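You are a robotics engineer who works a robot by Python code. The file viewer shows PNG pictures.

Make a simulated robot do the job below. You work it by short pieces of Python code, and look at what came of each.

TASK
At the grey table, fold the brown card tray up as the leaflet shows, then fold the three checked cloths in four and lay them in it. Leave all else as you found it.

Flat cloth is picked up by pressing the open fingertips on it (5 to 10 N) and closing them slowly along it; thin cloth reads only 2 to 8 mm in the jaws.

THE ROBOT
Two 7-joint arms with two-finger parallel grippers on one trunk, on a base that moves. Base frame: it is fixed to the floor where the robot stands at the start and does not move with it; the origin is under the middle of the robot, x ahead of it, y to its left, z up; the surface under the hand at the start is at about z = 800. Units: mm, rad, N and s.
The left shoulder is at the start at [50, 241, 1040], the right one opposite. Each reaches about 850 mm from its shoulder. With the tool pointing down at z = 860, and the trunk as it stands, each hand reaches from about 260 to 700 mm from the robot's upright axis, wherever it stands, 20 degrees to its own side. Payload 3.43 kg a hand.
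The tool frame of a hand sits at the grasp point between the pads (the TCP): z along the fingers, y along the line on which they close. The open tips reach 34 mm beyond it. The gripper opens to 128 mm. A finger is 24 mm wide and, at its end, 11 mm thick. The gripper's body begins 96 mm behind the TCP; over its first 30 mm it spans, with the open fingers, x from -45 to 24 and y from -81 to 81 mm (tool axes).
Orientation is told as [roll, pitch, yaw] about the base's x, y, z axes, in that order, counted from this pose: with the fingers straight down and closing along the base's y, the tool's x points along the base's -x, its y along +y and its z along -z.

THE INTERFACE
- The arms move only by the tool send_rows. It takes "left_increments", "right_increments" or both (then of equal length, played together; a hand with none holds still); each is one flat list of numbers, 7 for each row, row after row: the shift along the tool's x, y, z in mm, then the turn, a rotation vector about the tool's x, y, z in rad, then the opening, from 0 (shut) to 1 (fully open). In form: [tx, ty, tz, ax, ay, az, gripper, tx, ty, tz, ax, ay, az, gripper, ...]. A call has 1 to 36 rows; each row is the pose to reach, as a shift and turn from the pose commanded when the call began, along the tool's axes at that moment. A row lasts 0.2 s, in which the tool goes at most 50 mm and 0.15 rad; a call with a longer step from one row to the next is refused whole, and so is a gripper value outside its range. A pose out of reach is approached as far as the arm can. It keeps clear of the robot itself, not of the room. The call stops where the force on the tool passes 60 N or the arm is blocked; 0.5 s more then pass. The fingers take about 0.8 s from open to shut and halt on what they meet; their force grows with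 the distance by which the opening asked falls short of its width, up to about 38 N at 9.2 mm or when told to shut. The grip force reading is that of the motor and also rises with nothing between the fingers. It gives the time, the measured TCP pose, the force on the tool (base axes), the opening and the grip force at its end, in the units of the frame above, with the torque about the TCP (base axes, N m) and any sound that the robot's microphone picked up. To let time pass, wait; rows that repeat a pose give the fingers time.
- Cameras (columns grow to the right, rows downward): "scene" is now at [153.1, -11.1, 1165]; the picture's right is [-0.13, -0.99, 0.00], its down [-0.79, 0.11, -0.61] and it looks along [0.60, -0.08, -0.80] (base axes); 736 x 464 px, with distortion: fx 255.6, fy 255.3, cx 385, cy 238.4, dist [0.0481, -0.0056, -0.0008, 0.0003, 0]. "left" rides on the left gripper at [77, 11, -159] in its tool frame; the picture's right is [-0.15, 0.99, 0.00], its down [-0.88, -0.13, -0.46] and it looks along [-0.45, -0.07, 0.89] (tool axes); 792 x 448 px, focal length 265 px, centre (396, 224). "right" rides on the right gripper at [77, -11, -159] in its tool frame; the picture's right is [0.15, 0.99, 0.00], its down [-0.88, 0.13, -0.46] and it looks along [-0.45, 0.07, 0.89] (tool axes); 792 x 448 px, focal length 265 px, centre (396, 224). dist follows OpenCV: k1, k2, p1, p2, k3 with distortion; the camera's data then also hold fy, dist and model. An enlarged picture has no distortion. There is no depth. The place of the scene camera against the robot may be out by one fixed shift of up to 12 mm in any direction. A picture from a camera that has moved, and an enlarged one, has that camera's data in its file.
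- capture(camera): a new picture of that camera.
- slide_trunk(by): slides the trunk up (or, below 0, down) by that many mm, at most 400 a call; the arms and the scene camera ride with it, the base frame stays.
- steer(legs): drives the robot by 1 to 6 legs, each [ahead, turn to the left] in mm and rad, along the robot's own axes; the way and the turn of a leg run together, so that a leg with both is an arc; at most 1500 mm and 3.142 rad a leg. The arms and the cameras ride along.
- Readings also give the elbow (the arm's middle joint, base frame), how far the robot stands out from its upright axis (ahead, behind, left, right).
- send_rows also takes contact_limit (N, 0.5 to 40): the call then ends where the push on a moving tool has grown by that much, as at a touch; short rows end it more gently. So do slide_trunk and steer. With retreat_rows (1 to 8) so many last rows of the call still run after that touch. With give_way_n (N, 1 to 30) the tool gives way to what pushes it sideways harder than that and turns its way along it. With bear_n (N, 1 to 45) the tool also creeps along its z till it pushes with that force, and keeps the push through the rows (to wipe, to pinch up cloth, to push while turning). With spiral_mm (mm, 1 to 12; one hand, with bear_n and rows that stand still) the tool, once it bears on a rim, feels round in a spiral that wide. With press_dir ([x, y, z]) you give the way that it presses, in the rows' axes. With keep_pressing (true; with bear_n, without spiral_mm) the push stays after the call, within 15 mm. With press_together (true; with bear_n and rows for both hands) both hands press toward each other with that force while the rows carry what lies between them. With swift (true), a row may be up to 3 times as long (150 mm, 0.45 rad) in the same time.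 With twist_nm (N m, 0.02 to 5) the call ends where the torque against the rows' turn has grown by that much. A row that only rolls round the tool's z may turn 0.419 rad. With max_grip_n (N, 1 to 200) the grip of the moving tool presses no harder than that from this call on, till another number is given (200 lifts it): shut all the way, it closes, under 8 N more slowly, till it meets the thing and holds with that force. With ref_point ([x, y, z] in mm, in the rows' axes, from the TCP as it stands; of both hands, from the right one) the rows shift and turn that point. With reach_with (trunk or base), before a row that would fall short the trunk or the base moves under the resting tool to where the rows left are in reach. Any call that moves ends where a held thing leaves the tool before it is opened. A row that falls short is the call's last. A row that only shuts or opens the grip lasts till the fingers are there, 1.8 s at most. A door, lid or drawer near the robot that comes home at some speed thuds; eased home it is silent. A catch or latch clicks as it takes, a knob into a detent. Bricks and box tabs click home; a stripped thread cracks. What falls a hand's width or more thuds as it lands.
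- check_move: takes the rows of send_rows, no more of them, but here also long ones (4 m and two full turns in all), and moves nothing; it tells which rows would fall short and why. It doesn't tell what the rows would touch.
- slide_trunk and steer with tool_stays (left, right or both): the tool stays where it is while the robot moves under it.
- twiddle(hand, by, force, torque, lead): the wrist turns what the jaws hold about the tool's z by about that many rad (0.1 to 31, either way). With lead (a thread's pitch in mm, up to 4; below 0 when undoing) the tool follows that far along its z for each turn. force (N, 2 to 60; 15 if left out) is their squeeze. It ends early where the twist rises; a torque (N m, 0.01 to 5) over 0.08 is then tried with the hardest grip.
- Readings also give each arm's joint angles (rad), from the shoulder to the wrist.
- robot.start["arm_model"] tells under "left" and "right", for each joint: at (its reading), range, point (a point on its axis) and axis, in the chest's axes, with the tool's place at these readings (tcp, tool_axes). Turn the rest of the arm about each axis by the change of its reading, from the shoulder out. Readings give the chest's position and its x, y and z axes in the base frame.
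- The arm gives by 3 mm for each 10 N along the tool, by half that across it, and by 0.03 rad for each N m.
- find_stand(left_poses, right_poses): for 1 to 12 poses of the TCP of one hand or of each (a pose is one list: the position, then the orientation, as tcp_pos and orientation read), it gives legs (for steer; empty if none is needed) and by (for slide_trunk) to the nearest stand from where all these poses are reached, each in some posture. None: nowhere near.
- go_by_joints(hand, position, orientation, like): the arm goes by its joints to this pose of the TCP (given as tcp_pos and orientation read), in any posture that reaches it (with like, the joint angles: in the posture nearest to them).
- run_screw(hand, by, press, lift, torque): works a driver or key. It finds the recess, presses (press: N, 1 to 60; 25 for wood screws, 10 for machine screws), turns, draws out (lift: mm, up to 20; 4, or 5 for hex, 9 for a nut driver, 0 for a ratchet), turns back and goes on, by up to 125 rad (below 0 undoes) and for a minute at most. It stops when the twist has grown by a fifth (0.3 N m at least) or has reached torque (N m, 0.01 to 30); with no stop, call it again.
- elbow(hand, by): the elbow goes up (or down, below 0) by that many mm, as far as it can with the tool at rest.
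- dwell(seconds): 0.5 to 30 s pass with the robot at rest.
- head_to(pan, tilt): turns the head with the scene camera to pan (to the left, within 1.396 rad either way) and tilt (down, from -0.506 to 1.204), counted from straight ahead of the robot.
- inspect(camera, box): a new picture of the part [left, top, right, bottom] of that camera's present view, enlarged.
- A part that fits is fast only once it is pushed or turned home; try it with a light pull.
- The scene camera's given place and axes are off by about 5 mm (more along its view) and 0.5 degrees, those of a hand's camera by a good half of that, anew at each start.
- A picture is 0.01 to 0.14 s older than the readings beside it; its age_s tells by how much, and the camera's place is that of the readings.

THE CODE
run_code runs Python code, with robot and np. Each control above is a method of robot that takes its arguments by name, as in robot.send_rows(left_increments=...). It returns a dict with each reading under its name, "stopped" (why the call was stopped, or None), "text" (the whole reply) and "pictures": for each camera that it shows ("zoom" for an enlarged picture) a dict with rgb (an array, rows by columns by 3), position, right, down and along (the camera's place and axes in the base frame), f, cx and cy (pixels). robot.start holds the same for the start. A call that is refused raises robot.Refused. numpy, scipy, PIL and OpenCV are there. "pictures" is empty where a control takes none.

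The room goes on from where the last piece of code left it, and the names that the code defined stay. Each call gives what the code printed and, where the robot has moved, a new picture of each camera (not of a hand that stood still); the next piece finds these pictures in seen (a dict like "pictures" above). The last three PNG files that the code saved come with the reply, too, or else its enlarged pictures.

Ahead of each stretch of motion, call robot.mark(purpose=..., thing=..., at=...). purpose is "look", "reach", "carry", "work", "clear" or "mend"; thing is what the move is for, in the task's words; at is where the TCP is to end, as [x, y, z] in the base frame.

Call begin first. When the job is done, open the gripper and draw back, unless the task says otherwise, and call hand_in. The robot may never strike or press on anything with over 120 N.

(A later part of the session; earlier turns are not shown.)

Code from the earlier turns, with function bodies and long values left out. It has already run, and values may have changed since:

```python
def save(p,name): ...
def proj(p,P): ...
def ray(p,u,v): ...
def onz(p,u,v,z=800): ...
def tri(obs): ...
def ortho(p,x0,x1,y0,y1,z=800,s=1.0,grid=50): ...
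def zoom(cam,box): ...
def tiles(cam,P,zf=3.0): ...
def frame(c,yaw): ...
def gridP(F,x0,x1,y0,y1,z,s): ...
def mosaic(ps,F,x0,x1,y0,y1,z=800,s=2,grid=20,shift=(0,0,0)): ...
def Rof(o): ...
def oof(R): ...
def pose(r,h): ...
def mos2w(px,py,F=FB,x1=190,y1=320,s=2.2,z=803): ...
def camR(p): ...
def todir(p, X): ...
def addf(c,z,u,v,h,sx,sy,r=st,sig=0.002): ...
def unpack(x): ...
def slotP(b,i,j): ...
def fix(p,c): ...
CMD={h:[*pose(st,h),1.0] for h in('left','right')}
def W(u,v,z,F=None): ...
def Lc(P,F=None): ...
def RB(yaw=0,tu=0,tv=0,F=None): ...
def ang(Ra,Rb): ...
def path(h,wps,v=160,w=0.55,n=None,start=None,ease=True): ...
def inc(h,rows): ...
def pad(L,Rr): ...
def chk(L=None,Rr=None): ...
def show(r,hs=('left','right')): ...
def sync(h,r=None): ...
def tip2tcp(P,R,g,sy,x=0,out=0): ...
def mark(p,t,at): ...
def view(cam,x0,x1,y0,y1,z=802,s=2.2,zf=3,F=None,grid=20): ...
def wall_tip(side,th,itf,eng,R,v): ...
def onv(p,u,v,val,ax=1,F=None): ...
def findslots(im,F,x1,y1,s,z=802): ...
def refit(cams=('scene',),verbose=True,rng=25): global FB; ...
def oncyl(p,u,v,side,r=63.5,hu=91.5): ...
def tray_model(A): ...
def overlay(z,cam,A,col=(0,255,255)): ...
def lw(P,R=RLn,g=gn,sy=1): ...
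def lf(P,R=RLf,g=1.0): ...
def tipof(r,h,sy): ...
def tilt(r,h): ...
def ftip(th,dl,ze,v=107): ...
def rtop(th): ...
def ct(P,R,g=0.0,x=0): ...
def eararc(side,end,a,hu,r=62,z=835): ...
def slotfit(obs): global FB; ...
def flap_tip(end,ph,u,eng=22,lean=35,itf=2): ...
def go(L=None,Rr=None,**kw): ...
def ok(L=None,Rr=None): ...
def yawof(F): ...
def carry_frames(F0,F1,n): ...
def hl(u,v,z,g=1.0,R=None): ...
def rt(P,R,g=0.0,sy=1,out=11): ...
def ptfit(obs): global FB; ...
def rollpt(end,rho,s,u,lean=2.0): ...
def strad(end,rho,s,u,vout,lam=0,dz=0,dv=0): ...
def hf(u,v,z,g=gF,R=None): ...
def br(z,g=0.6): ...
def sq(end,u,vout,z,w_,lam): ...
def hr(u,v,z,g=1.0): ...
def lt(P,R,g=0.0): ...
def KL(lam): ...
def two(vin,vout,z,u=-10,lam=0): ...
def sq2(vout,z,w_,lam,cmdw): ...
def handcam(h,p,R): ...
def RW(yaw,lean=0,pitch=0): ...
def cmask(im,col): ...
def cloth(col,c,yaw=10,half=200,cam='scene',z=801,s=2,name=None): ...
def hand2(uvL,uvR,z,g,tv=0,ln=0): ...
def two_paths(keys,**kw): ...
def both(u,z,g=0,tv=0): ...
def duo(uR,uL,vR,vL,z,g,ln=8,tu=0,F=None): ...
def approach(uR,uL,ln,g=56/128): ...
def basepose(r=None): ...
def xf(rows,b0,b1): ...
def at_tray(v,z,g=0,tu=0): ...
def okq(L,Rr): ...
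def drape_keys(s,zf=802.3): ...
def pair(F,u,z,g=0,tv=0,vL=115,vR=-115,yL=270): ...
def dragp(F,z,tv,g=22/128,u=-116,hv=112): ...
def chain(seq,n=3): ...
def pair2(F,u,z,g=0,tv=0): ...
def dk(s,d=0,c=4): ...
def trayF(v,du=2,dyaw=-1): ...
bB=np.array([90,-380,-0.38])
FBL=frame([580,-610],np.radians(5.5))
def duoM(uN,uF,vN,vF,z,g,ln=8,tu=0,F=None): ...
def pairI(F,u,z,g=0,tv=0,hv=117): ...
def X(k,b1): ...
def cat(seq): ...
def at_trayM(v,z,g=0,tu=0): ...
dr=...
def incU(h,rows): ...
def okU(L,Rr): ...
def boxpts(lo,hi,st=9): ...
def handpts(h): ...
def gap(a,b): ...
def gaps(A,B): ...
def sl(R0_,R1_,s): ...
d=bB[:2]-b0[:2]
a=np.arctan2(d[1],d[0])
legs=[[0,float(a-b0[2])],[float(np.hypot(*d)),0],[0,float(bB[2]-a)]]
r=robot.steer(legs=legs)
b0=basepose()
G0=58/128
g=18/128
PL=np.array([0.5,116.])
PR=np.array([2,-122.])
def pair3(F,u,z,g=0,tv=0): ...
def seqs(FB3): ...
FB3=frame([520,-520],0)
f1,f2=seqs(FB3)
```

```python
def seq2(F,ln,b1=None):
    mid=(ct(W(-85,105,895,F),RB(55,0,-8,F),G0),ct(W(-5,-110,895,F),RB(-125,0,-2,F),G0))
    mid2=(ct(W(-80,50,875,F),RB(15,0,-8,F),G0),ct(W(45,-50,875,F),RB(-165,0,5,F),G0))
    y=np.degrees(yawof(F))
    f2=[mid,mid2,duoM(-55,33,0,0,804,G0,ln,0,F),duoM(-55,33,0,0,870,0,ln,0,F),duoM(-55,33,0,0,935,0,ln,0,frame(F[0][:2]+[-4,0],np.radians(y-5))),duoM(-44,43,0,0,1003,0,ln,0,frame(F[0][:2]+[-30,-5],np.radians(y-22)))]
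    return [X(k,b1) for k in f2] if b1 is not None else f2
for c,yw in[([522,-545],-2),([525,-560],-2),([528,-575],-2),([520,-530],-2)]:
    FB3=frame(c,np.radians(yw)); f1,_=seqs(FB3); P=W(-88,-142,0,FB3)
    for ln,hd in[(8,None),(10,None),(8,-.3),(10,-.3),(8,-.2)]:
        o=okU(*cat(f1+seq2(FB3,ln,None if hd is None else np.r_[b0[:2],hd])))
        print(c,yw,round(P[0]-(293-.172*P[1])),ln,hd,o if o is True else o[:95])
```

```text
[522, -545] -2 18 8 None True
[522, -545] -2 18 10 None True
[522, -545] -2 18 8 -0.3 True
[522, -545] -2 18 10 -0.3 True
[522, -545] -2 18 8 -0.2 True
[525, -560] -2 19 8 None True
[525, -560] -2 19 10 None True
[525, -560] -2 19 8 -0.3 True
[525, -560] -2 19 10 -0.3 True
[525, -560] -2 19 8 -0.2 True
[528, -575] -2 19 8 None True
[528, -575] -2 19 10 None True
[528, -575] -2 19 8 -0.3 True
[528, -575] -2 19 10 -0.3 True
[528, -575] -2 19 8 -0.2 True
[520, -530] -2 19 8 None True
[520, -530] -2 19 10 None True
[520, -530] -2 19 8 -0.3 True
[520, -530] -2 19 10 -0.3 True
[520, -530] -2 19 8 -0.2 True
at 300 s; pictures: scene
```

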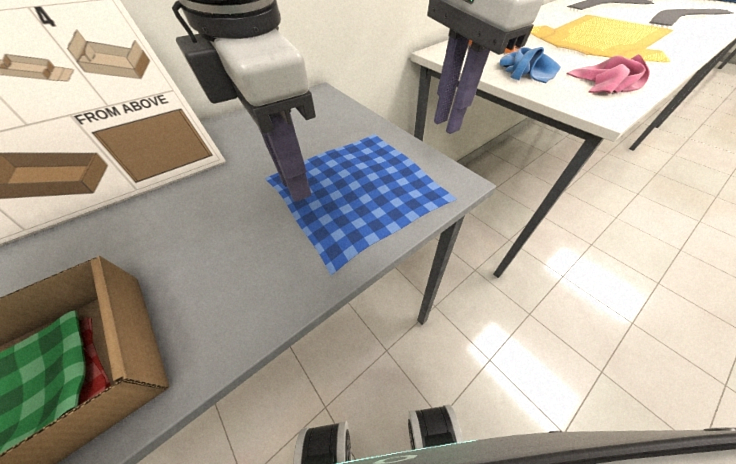

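```python
FB3=frame([526,-555],np.radians(-5)); f1,_=seqs(FB3); print(okU(*cat(f1+seq2(frame([526,-555],np.radians(-1)),8))))
def pinch(hs,g0,N=8,n=4):
    rows={h:[(CMD[h][0],CMD[h][1],g) for g in [g0]*3+list(np.linspace(g0,0,n+1)[1:])] for h in hs}
    return go(rows.get('left'),rows.get('right'),bear_n=N)
A,B=two_paths([pair3(FBL,-6,838,G0),pair3(FBL,0,804,G0)],v=120)
print(gaps(A,B))
if ok(A,B):
    mark('reach','blue checked cloth',A[-1][0]); r=go(A,B)
    mark('work','blue checked cloth',A[-1][0]); r=pinch(('left','right'),G0,8,5)
    save(zoom('left',[180,90,620,300]),'z1.png'); save(zoom('right',[180,90,620,300]),'z2.png')
```

```text
True
[60. 48. 36. 28. 26. 26. 26.]
left pos [ 569.  -495.1  838.7] loc [  0.1 115.4 838.7] err [-0.4 -0.6  0.7] 0.005 F [-0.3  0.2 -1.7] T [0.01, 0.06, -0.18] w 58.2 g 0.0 q [1.838, 0.377, -1.836, 1.489, -1.311, 1.433, -0.005]
right pos [ 593.3 -731.   838. ] loc [   1.6 -121.7  838. ] err [-0.4  0.2  0. ] 0.003 F [-0.1 -1.3  1.4] T [0.1, 0.11, 0.09] w 57.9 g 0.2 q [1.655, 0.178, -1.623, 0.791, -1.484, 1.602, -1.461]
stopped: None | left joints allow a turn about the tool's z of: [2.967, -3.316] / right joints allow a turn about the tool's z of: [4.363, -1.396] / stops so far: 1, the hardest at 71 N t 302.5
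left pos [ 569.  -495.8  835.6] loc [ -0.  114.7 835.6] err [0. 0. 0.] 0.000 F [ 0.2 -0.   7.7] T [-0.23, 0.02, -0.14] w 3.0 g 7.5 q [1.829, 0.379, -1.834, 1.491, -1.319, 1.424, -0.005]
right pos [ 593.6 -729.3  835.4] loc [   2.1 -120.1  835.4] err [0. 0. 0.] 0.000 F [0.8 2.1 7.9] T [0.21, 0.13, 0.05] w 2.7 g 16.1 q [1.649, 0.182, -1.623, 0.801, -1.487, 1.59, -1.459]
stopped: None | left joints allow a turn about the tool's z of: [2.967, -3.316] / right joints allow a turn about the tool's z of: [4.363, -1.396] / stops so far: 1, the hardest at 71 N t 310.5
at 311 s; pictures: scene, right, left, z1.png, z2.png
```

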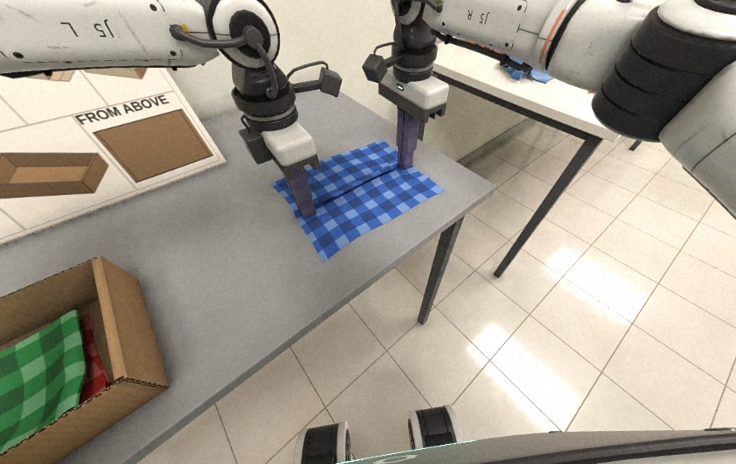

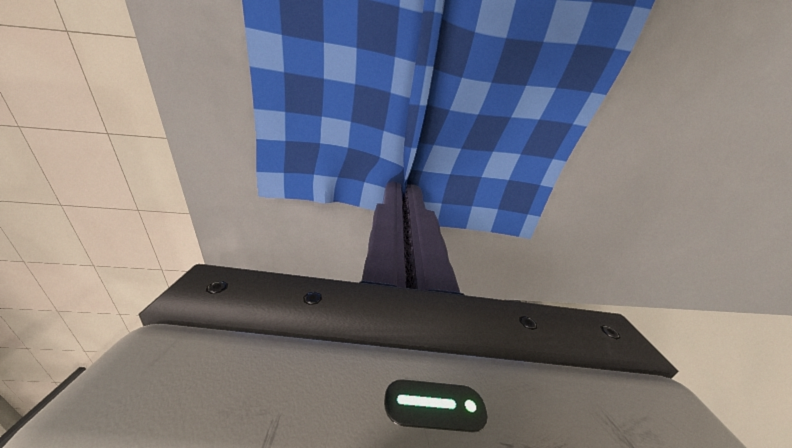

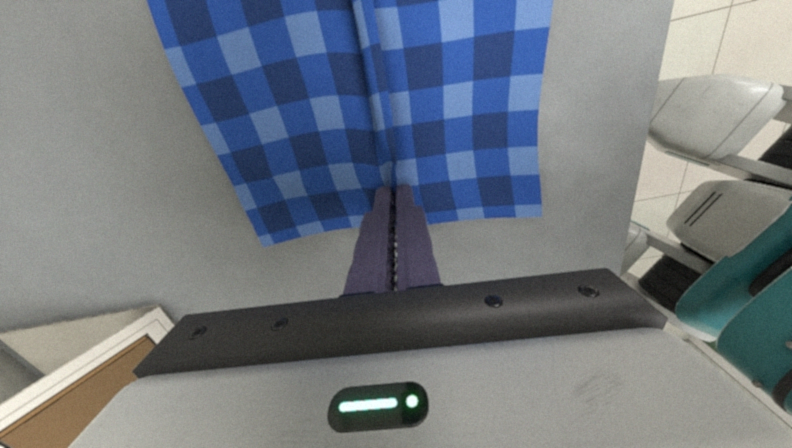

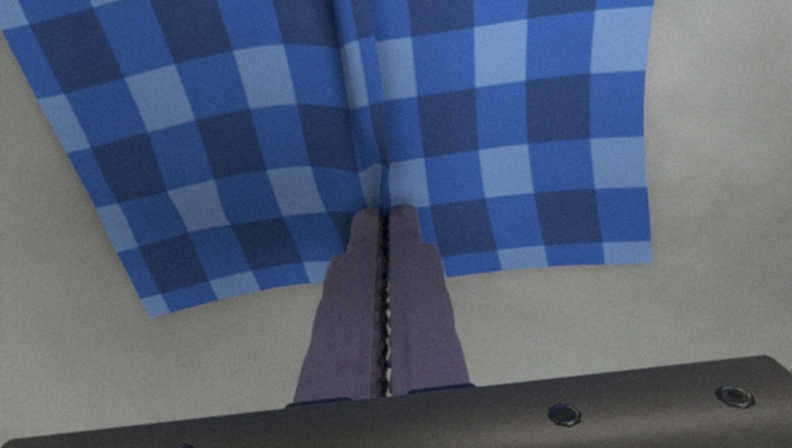

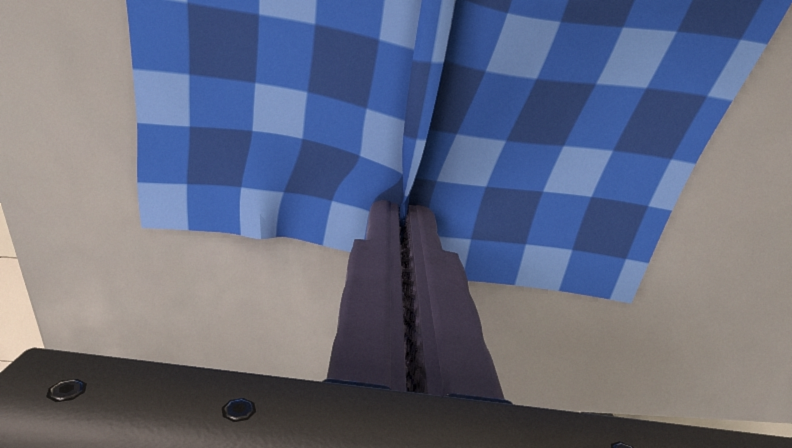

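```python
for h in('left','right'): CMD[h][0]=CMD[h][0]-[0,0,5]
A,B=two_paths([pair3(FBL,0,860),pair3(FBL,1,920,0,-2),pair3(FB3,90,934,0,-7)],v=95)
if ok(A,B):
    mark('work','blue checked cloth',A[-1][0]); r=go(A,B); sync('left');sync('right'); FB=FB3
    save(zoom('scene',[220,40,500,260]),'z3.png')
```

```text
left pos [ 623.6 -446.9  966.9] loc [ 59.  158.2 966.9] err [ 1.5  0.1 -0.8] 0.008 F [-1.1  0.8 -1.2] T [-0.12, 0.01, -0.36] w 3.0 g 7.0 q [2.032, 0.476, -1.751, 1.4, -1.29, 1.644, -0.36]
right pos [ 604.6 -685.6  968.6] loc [ 17.2 -77.6 968.6] err [ 1.7 -1.4  0.9] 0.011 F [0.7 1.2 1.3] T [-0.29, 0.23, -0.05] w 2.7 g 15.7 q [1.864, 0.106, -1.55, 0.789, -1.447, 1.709, -1.187]
stopped: None | left joints allow a turn about the tool's z of: [2.618, -3.665] / right joints allow a turn about the tool's z of: [4.189, -1.745] / stops so far: 1, the hardest at 71 N t 313.4
at 313 s; pictures: scene, right, left, z3.png
```

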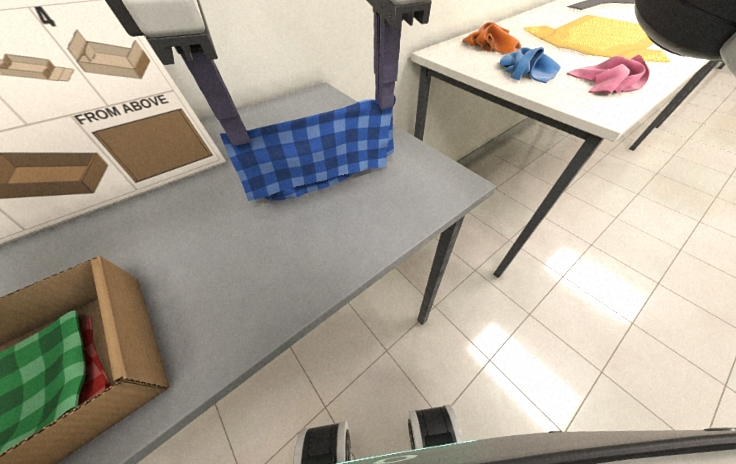

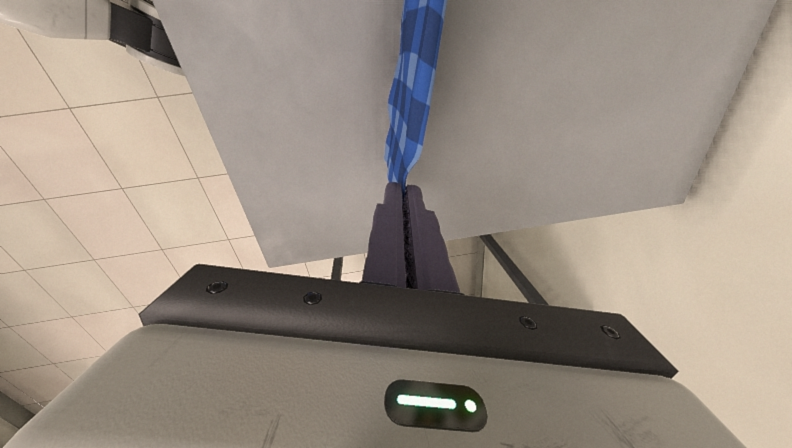

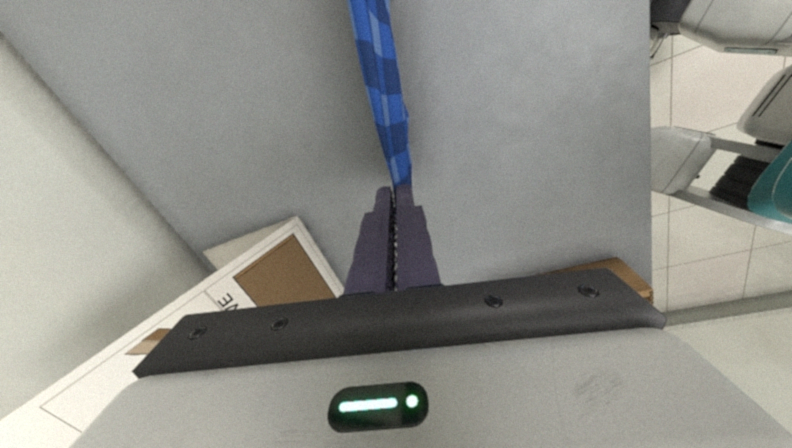

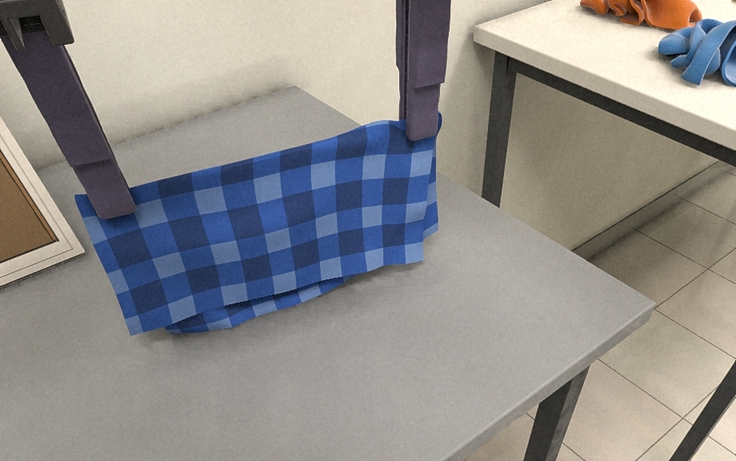

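```python
z=zoom('scene',[230,150,400,220]); save(z,'z1.png'); z=fix(z,'scene')
save(zoom('left',[320,0,460,200]),'z2.png'); save(zoom('right',[340,0,480,200]),'z3.png')
S=fix(seen['scene'],'scene')
for u,v in[(249,201),(268,200),(290,195),(330,183),(384,166),(395,150)]:
    d=ray(S,u,v); o=S['position']; ul=Lc(o); dl=FB[1].T@d
    print((u,v),[ (ul+dl*(uu-ul[0])/dl[0]).round() for uu in(80,92,104)])
```

```text
(249, 201) [array([ 80., 151., 827.]), array([ 92., 153., 817.]), array([104., 156., 807.])]
(268, 200) [array([ 80., 122., 817.]), array([ 92., 123., 807.]), array([104., 125., 797.])]
(290, 195) [array([ 80.,  83., 814.]), array([ 92.,  83., 804.]), array([104.,  83., 794.])]
(330, 183) [array([ 80.,   4., 814.]), array([ 92.,   1., 804.]), array([104.,  -1., 794.])]
(384, 166) [array([  80., -115.,  816.]), array([  92., -121.,  806.]), array([ 104., -127.,  796.])]
(395, 150) [array([  80., -140.,  847.]), array([  92., -147.,  837.]), array([ 104., -153.,  828.])]
at 315 s; pictures: z1.png, z2.png, z3.png
```

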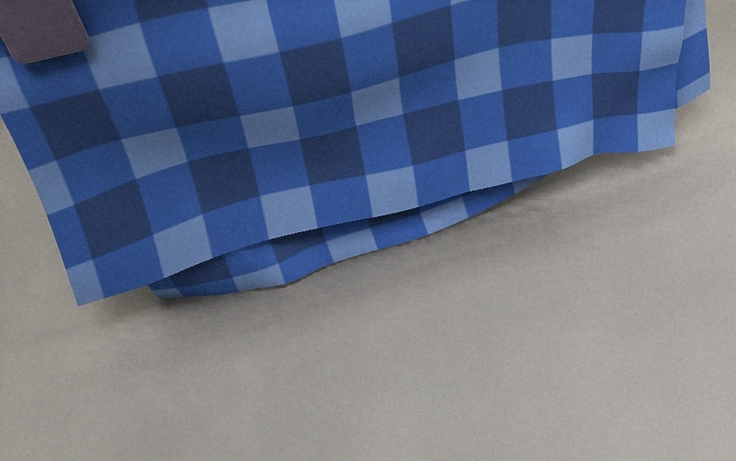

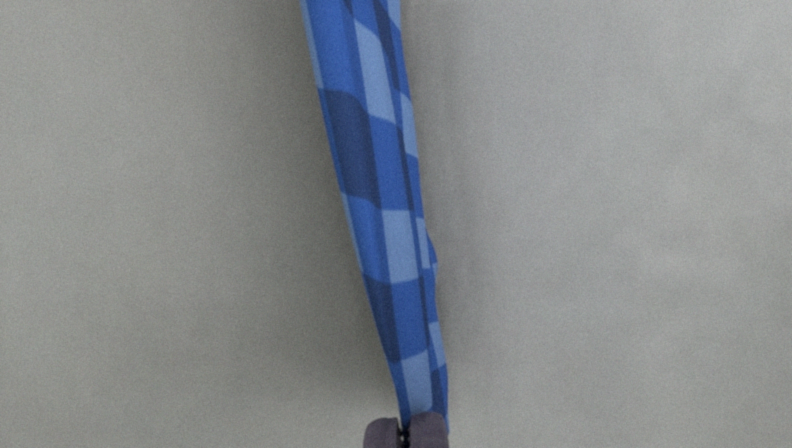

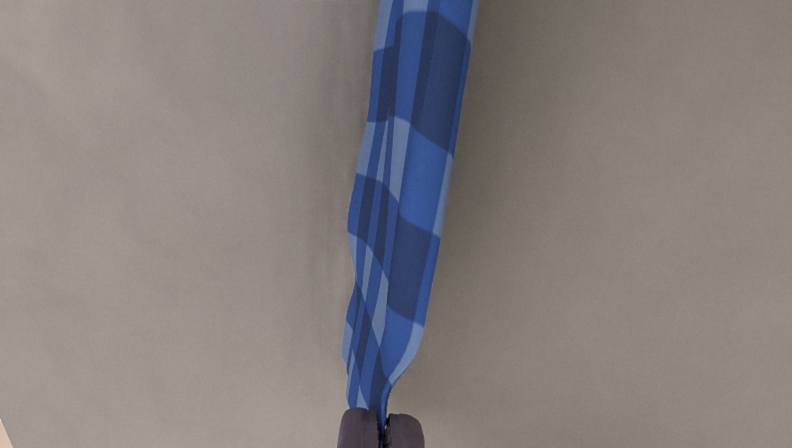

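```python
dn=[pair3(FB3,76,941,0,-10),pair3(FB3,48,922,0,-17),pair3(FB3,-42,814,0,-35)]
A,B=two_paths(dn,v=80)
rel=[pair3(FB3,-48,814.5,g,-35),pair3(FB3,-72,815.5,g,-31)]
o=okq(A+[k[0] for k in rel],B+[k[1] for k in rel]);print(o,len(A),gaps(A,B).min())
if o is True:
    mark('work','blue checked cloth',A[-1][0]); r=go(A,B)
    save(view('left',-140,160,-200,200,803,2.2),'vl.png');save(view('right',-140,160,-200,200,803,2.2),'vr.png')
```

```text
True 14 25.0
left pos [ 474.7 -434.1  842.2] loc [-61.6 116.  842.2] err [-0.6  0.   0.3] 0.008 F [-1.5 -1.3 -0.4] T [0.2, -0.23, -0.03] w 3.0 g 7.8 q [2.019, 0.36, -1.948, 2.34, -1.881, 1.518, 0.726]
right pos [ 455.4 -670.7  841.6] loc [ -60.2 -121.4  841.6] err [-0.7  0.6 -0.3] 0.004 F [ 1.4 -1.2  1.6] T [0.28, 0.54, 0.17] w 2.7 g 15.9 q [1.677, 0.824, -1.693, 2.262, -2.119, 1.246, -0.333]
stopped: None | left joints allow a turn about the tool's z of: [3.84, -2.443] / right joints allow a turn about the tool's z of: [4.014, -3.142] / stops so far: 1, the hardest at 71 N t 317.9
at 318 s; pictures: scene, right, left, vl.png, vr.png
```

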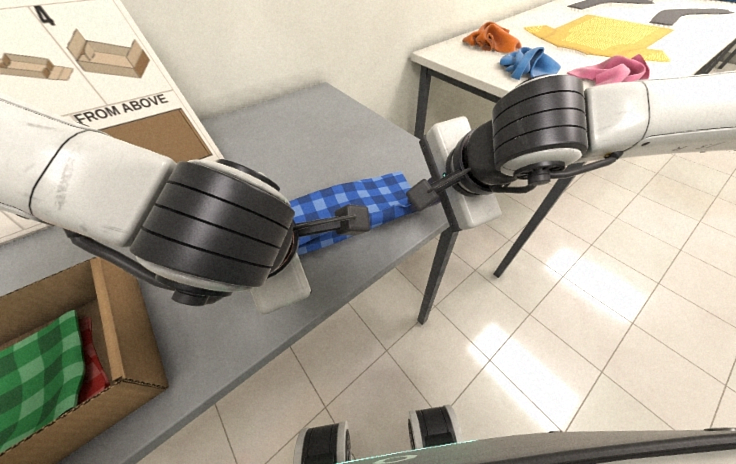

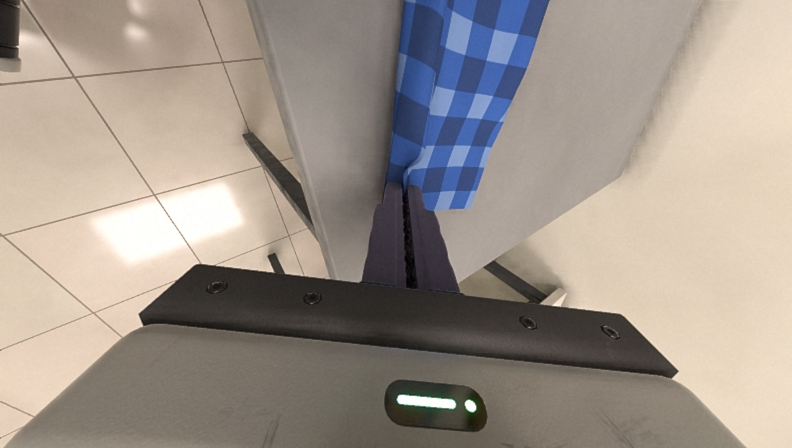

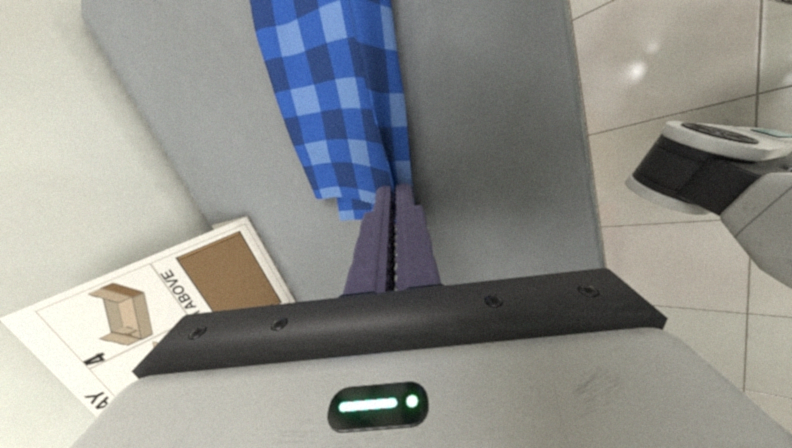

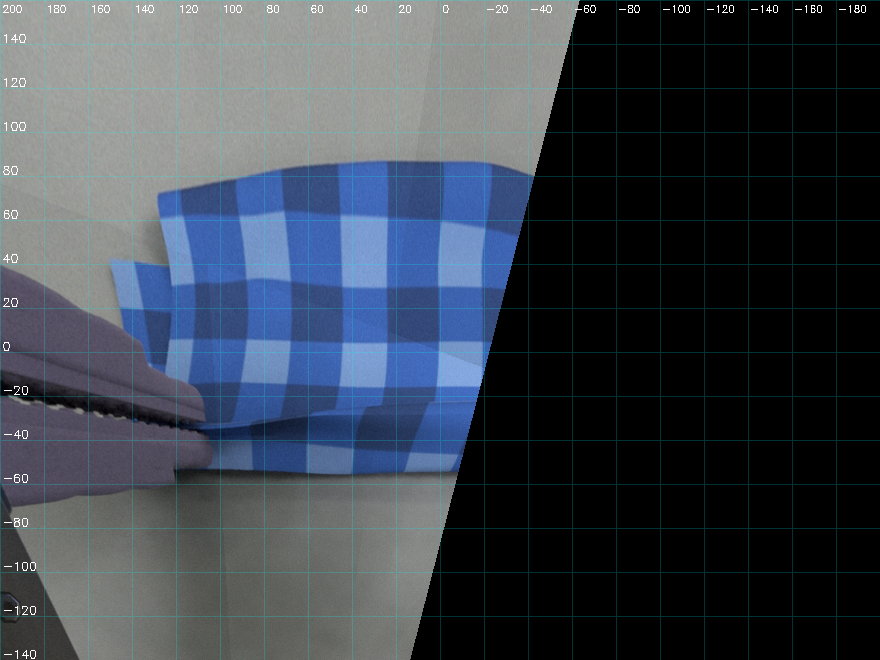

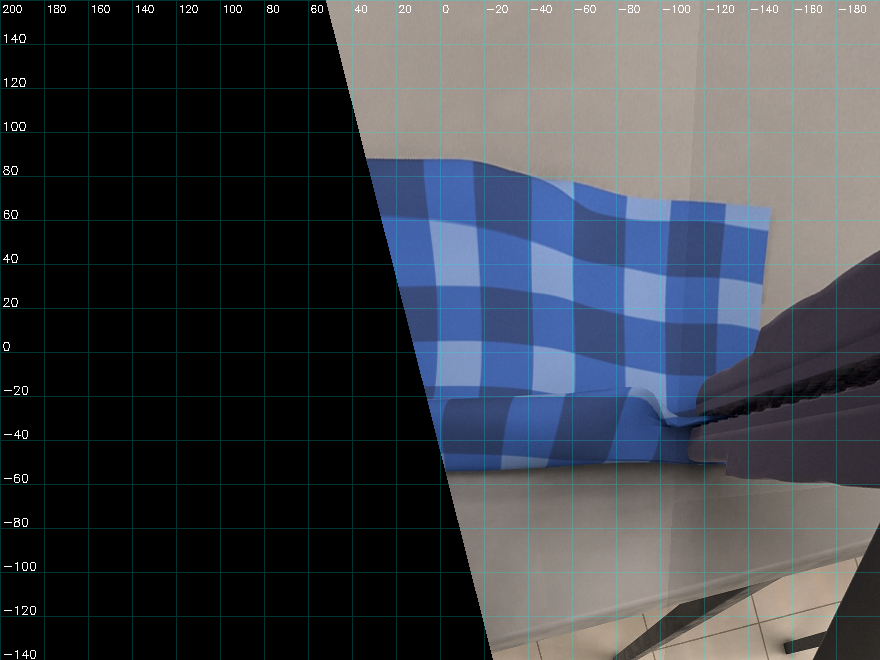

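```python
save(zoom('scene',[280,160,440,260]),'z1.png'); save(zoom('left',[230,20,430,230]),'z2.png'); save(zoom('right',[380,0,580,220]),'z3.png')
```

```text
at 318 s; pictures: z1.png, z2.png, z3.png
```

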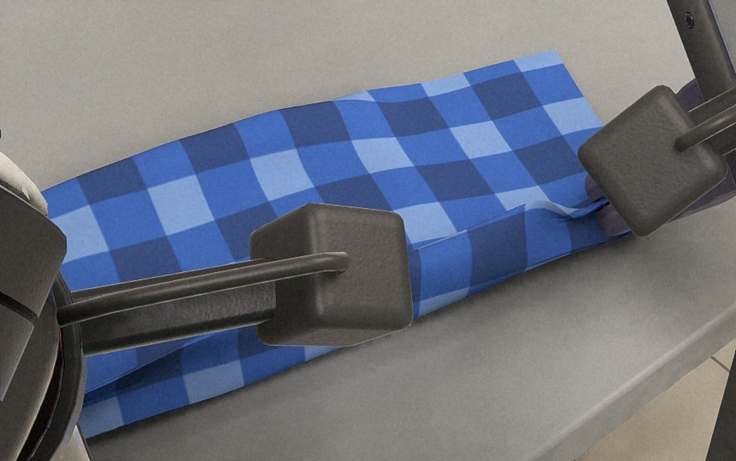

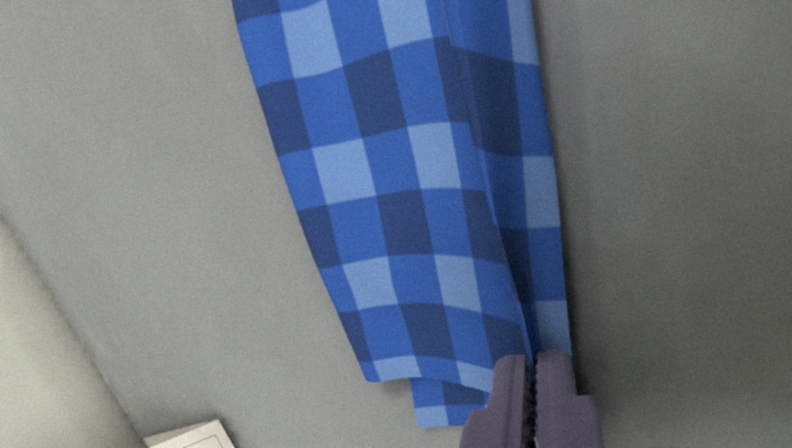

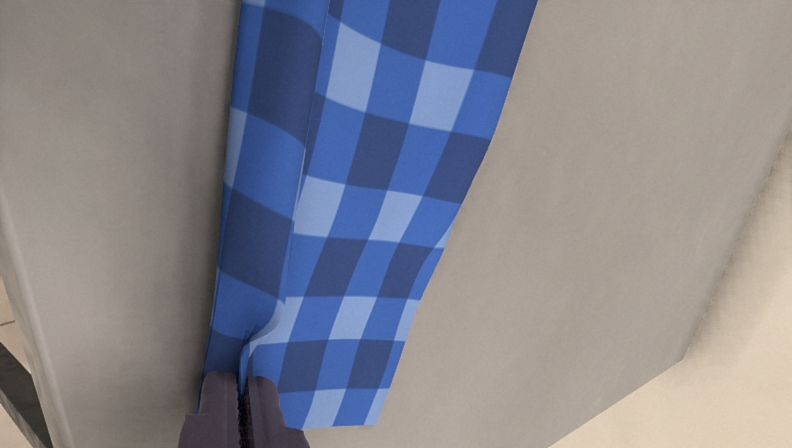

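```python
up=[pair3(FB3,25,882,0,-24),pair3(FB3,85,945,0,-14),pair3(FB3,122,953,0,-11)]
A,B=two_paths(up,v=95)
o=okq(A,B);print(o,len(A),gaps(A,B).min())
if o is True:
    mark('mend','blue checked cloth',A[-1][0]); r=go(A,B)
    z=zoom('scene',[200,60,440,230]); save(z,'z1.png'); save(zoom('left',[320,0,460,200]),'z2.png'); save(zoom('right',[340,0,480,200]),'z3.png')
```

```text
True 14 26.0
left pos [ 651.4 -449.1  986.2] loc [115.7 116.4 986.2] err [-0.3  0.5 -0.2] 0.004 F [-1.8  1.   0.1] T [-0.12, -0.11, -0.28] w 3.0 g 7.4 q [2.053, 0.456, -1.754, 1.321, -1.337, 1.634, -0.417]
right pos [ 631.3 -686.2  986.6] loc [ 116.3 -121.5  986.6] err [-1.1  0.6  0.2] 0.009 F [-1.7 -0.1 -0.3] T [-0.19, -0.3, -0.05] w 2.7 g 16.0 q [1.883, 0.051, -1.536, 0.67, -1.475, 1.655, -1.251]
stopped: None | left joints allow a turn about the tool's z of: [2.618, -3.491] / right joints allow a turn about the tool's z of: [4.189, -1.745] / stops so far: 1, the hardest at 71 N t 321.2
at 322 s; pictures: scene, right, left, z1.png, z2.png, z3.png
```

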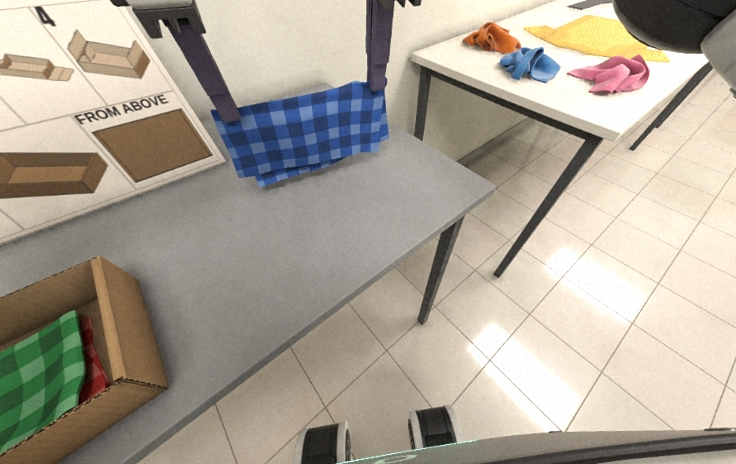

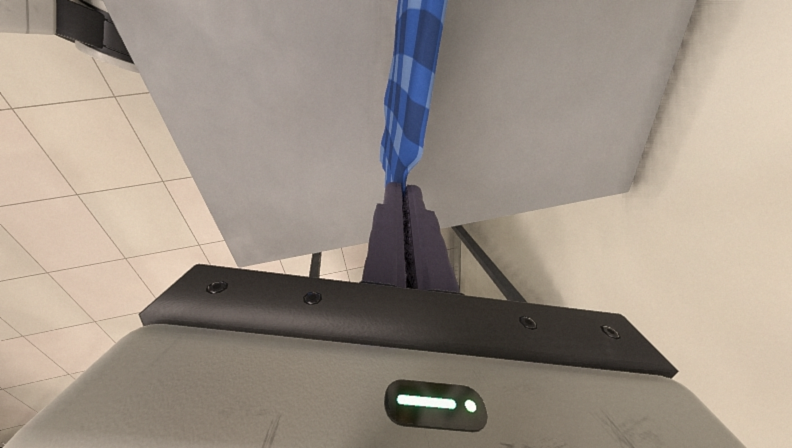

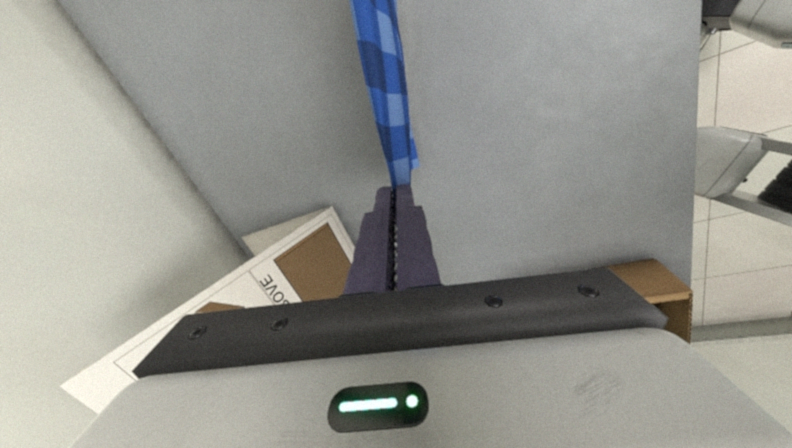

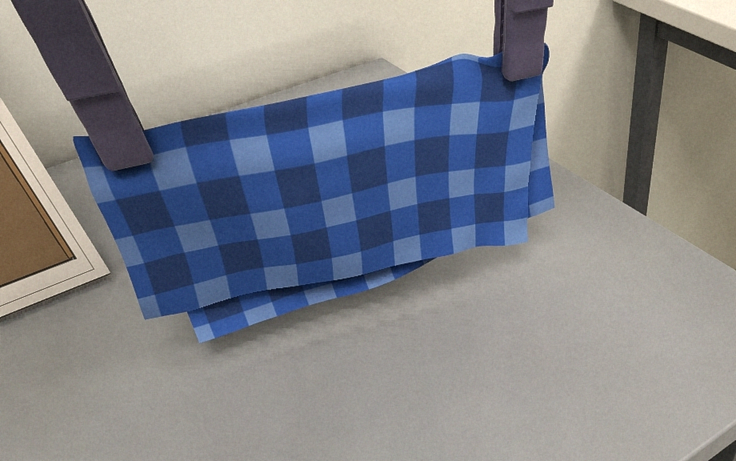

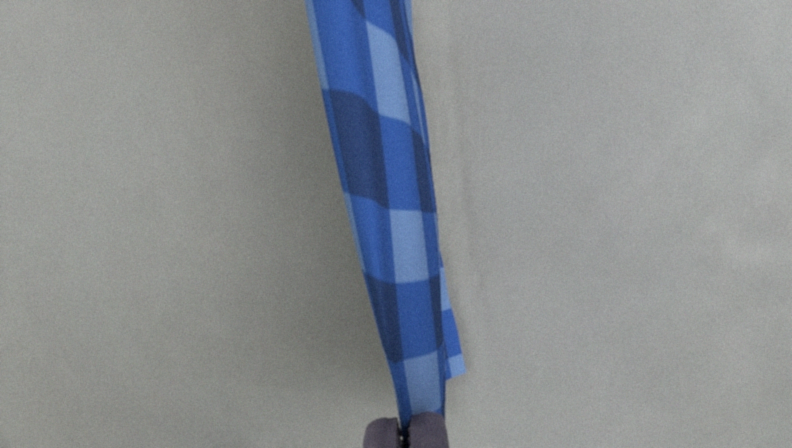

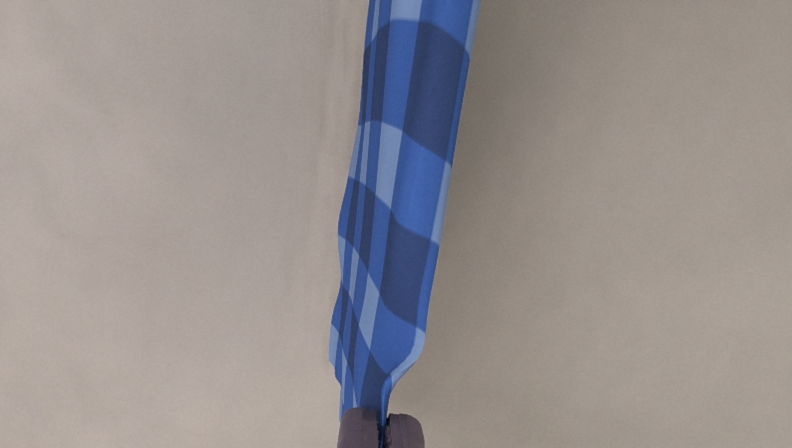

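```python
zs=fix(zoom('scene',[200,60,440,230]),'scene'); zl=fix(zoom('left',[320,0,460,200]),'left'); zr=fix(zoom('right',[340,0,480,200]),'right')
save(zs,'z1.png');save(zl,'z2.png');save(zoom('scene',[225,150,345,200]),'z3.png')
X_,res=tri([(zs,197,342),(zl,466,373)]); print(Lc(X_).round(),res)
for u,v in[(146,319),(197,342),(300,308),(400,278),(300,285),(526,244),(554,208)]:
    d=ray(zs,u,v); ul=Lc(zs['position']); dl=FB[1].T@d
    print((u,v),[ (ul+dl*(uu-ul[0])/dl[0]).round() for uu in(110,125,140)])
```

```text
[116. 128. 822.] [2.5 2.5]
(146, 319) [array([110., 151., 855.]), array([125., 153., 845.]), array([140., 156., 835.])]
(197, 342) [array([110., 129., 828.]), array([125., 131., 816.]), array([140., 133., 805.])]
(300, 308) [array([110.,  57., 831.]), array([125.,  57., 820.]), array([140.,  56., 809.])]
(400, 278) [array([110., -17., 832.]), array([125., -20., 821.]), array([140., -23., 810.])]
(300, 285) [array([110.,  52., 849.]), array([125.,  52., 839.]), array([140.,  51., 828.])]
(526, 244) [array([ 110., -118.,  831.]), array([ 125., -125.,  820.]), array([ 140., -131.,  809.])]
(554, 208) [array([ 110., -142.,  855.]), array([ 125., -149.,  845.]), array([ 140., -157.,  834.])]
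at 322 s; pictures: z1.png, z2.png, z3.png
```

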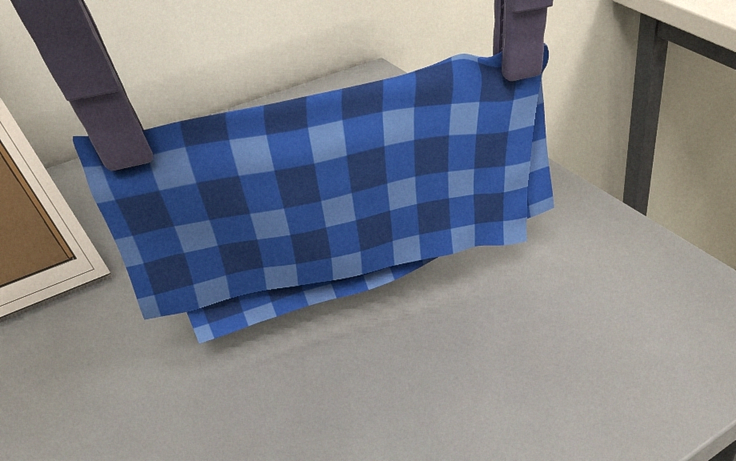

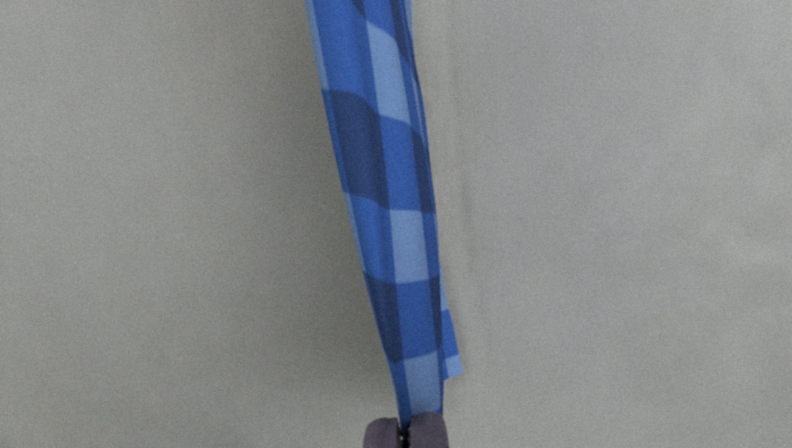

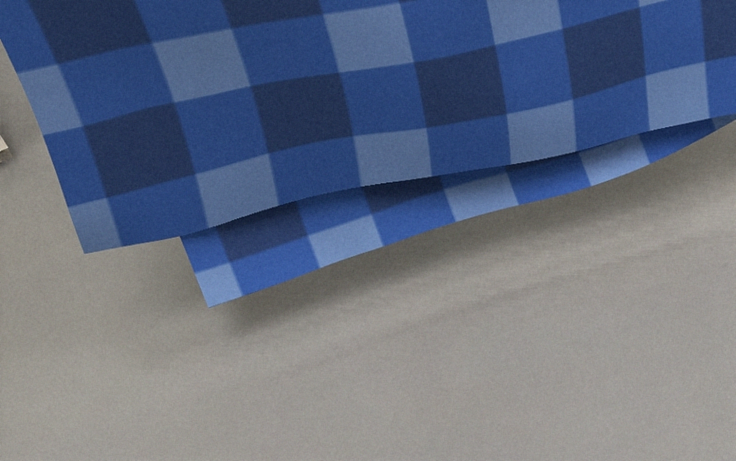

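```python
A0,B0=two_paths([pair3(FB3,134,936,0,-17)],v=50)
dn=[pair3(FB3,100,927,0,-19),pair3(FB3,62,906,0,-23),pair3(FB3,-48,814,0,-35)]
A=path('left',[k[0] for k in dn],start=A0[-1],v=80,n=16);B=path('right',[k[1] for k in dn],start=B0[-1],v=80,n=16)
rel=[pair3(FB3,-54,814.5,g,-35),pair3(FB3,-77,815.5,g,-31)]
o=okq(A0+A+[k[0] for k in rel],B0+B+[k[1] for k in rel]);print(o,len(A0),len(A),len(B))
if o is True:
    mark('work','blue checked cloth',A[-1][0]); r=go(A0+A,B0+B)
    save(view('left',-140,160,-200,200,803,2.2),'vl.png');save(view('right',-140,160,-200,200,803,2.2),'vr.png');save(zoom('scene',[280,160,440,260]),'z1.png')
```

```text
True 3 16 16
left pos [ 469.3 -433.8  842.5] loc [-67.  115.8 842.5] err [-0.1 -0.2  0.6] 0.006 F [-2.   0.4 -0.5] T [-0.07, -0.44, -0.24] w 3.0 g 7.9 q [2.019, 0.346, -1.946, 2.351, -1.88, 1.524, 0.752]
right pos [ 449.5 -669.8  842. ] loc [ -66.2 -121.   842. ] err [-0.6  1.   0.1] 0.004 F [ 1.8 -0.3  0.3] T [0.07, 0.53, 0.09] w 2.7 g 15.9 q [1.688, 0.827, -1.705, 2.281, -2.117, 1.251, -0.319]
stopped: None | left joints allow a turn about the tool's z of: [3.84, -2.443] / right joints allow a turn about the tool's z of: [4.014, -3.142] / stops so far: 1, the hardest at 71 N t 325.9
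at 326 s; pictures: scene, right, left, vl.png, vr.png, z1.png
```

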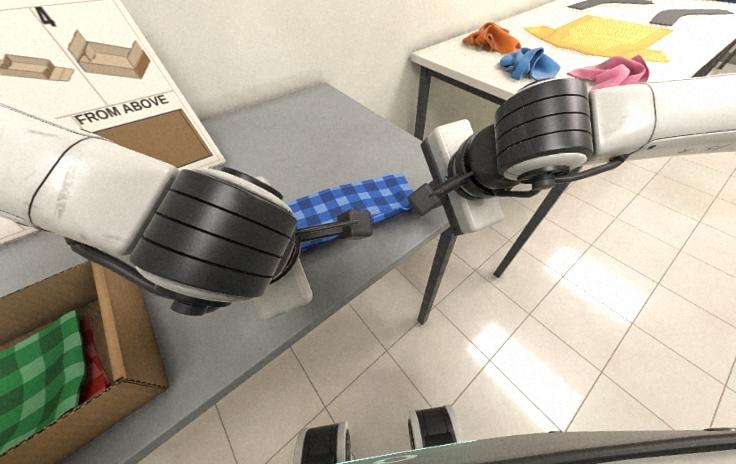

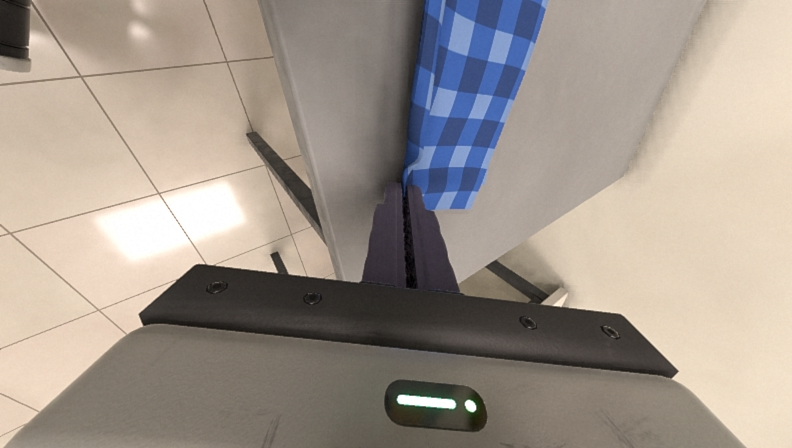

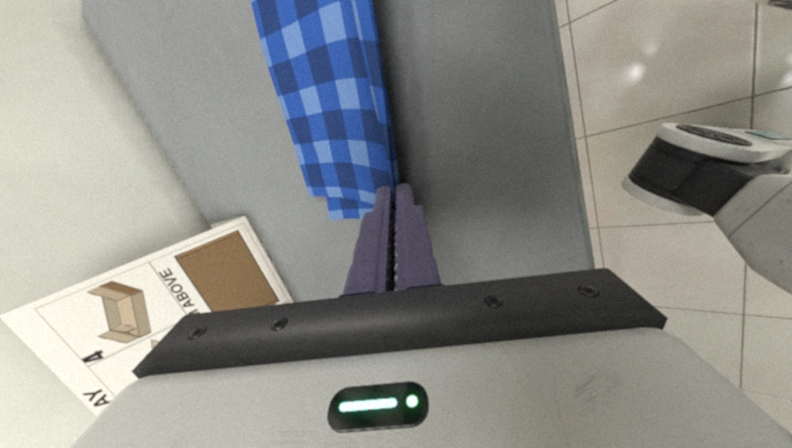

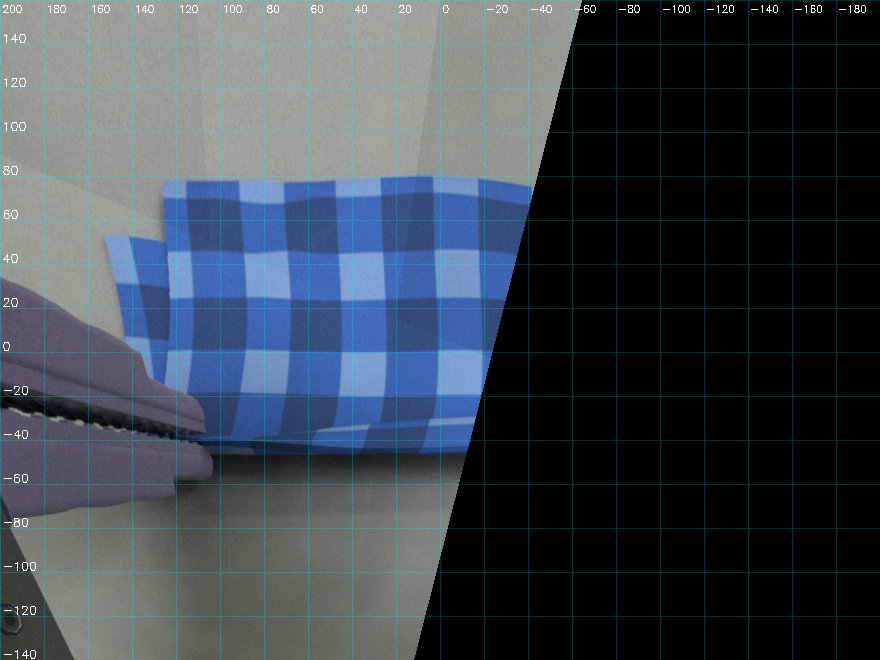

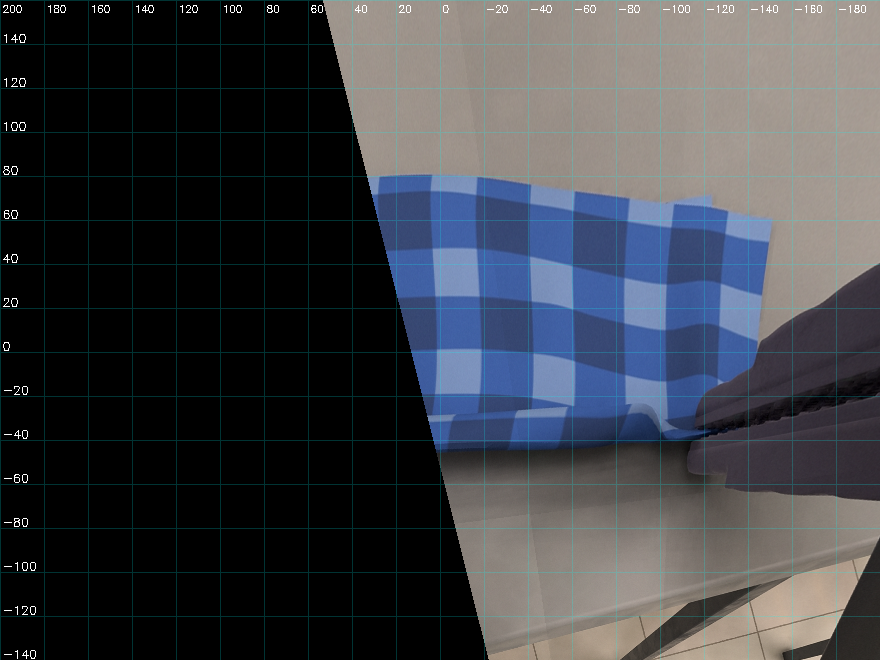

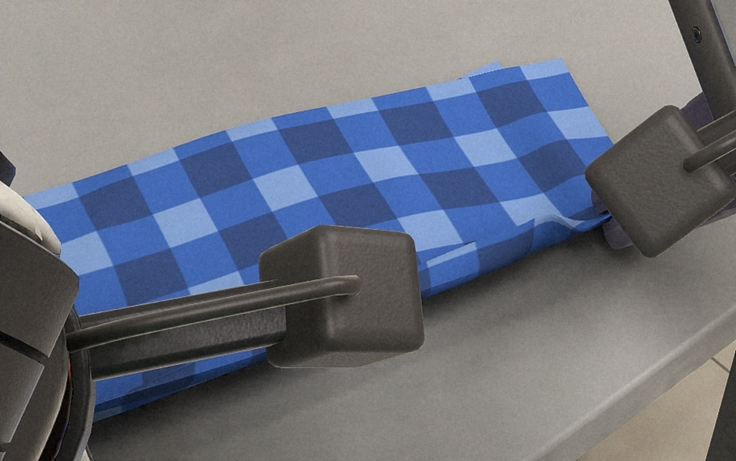

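```python
def hL(u,z,tv,g_=g): return pair3(FB3,u,z,g_,tv)[0]
def hR(u,z,tv,g_=g): return pair3(FB3,u,z,g_,tv)[1]
def zc(tv,gw=18,zl=803): return zl+(gw/2+11)*np.sin(np.radians(abs(tv)))
kL=[hL(-54,814.5,-35),hL(-68,zc(22),-22),hL(-86,zc(12),-12),hL(-108,zc(9),-9)]
kR=[hR(-53,814.5,-35),hR(-70,816,-31),hR(-72,830,-24),hR(-70,850,-17)]
A=path('left',kL,v=45,n=11,ease=False);B=path('right',kR,v=45,n=11,ease=False)
e=(ct(W(-92,118,895),RB(68,0,-8),30/128),ct(W(-20,-125,895),RB(-112,0,-3),30/128))
A2=path('left',[hL(-108,835,-8),e[0]],start=A[-1],v=130,n=7);B2=path('right',[e[1]],start=B[-1],v=130,n=7)
G=gaps(A+A2,B+B2); o=okq(A+A2,B+B2); print(len(A),len(B),len(A2),len(B2),G,o)
print([round(float((a[0]+a[1]@np.array([0,s*(a[2]*64+11),34]))[2]),1) for a in A for s in(1,)], [round(float((a[0]+a[1]@np.array([0,-(a[2]*64),34]))[2]),1) for a in A])
```

```text
11 11 7 7 [26. 26. 26. 26. 26. 26. 26. 26. 26. 26. 26. 25. 23. 25. 54. 80. 79. 80.] True
[803.6, 802.9, 802.8, 802.9, 803.0, 802.9, 802.9, 802.9, 802.9, 802.9, 803.0] [819.1, 818.1, 816.4, 814.8, 813.1, 811.2, 809.4, 808.6, 808.2, 807.8, 807.5]
at 326 s; pictures: scene
```

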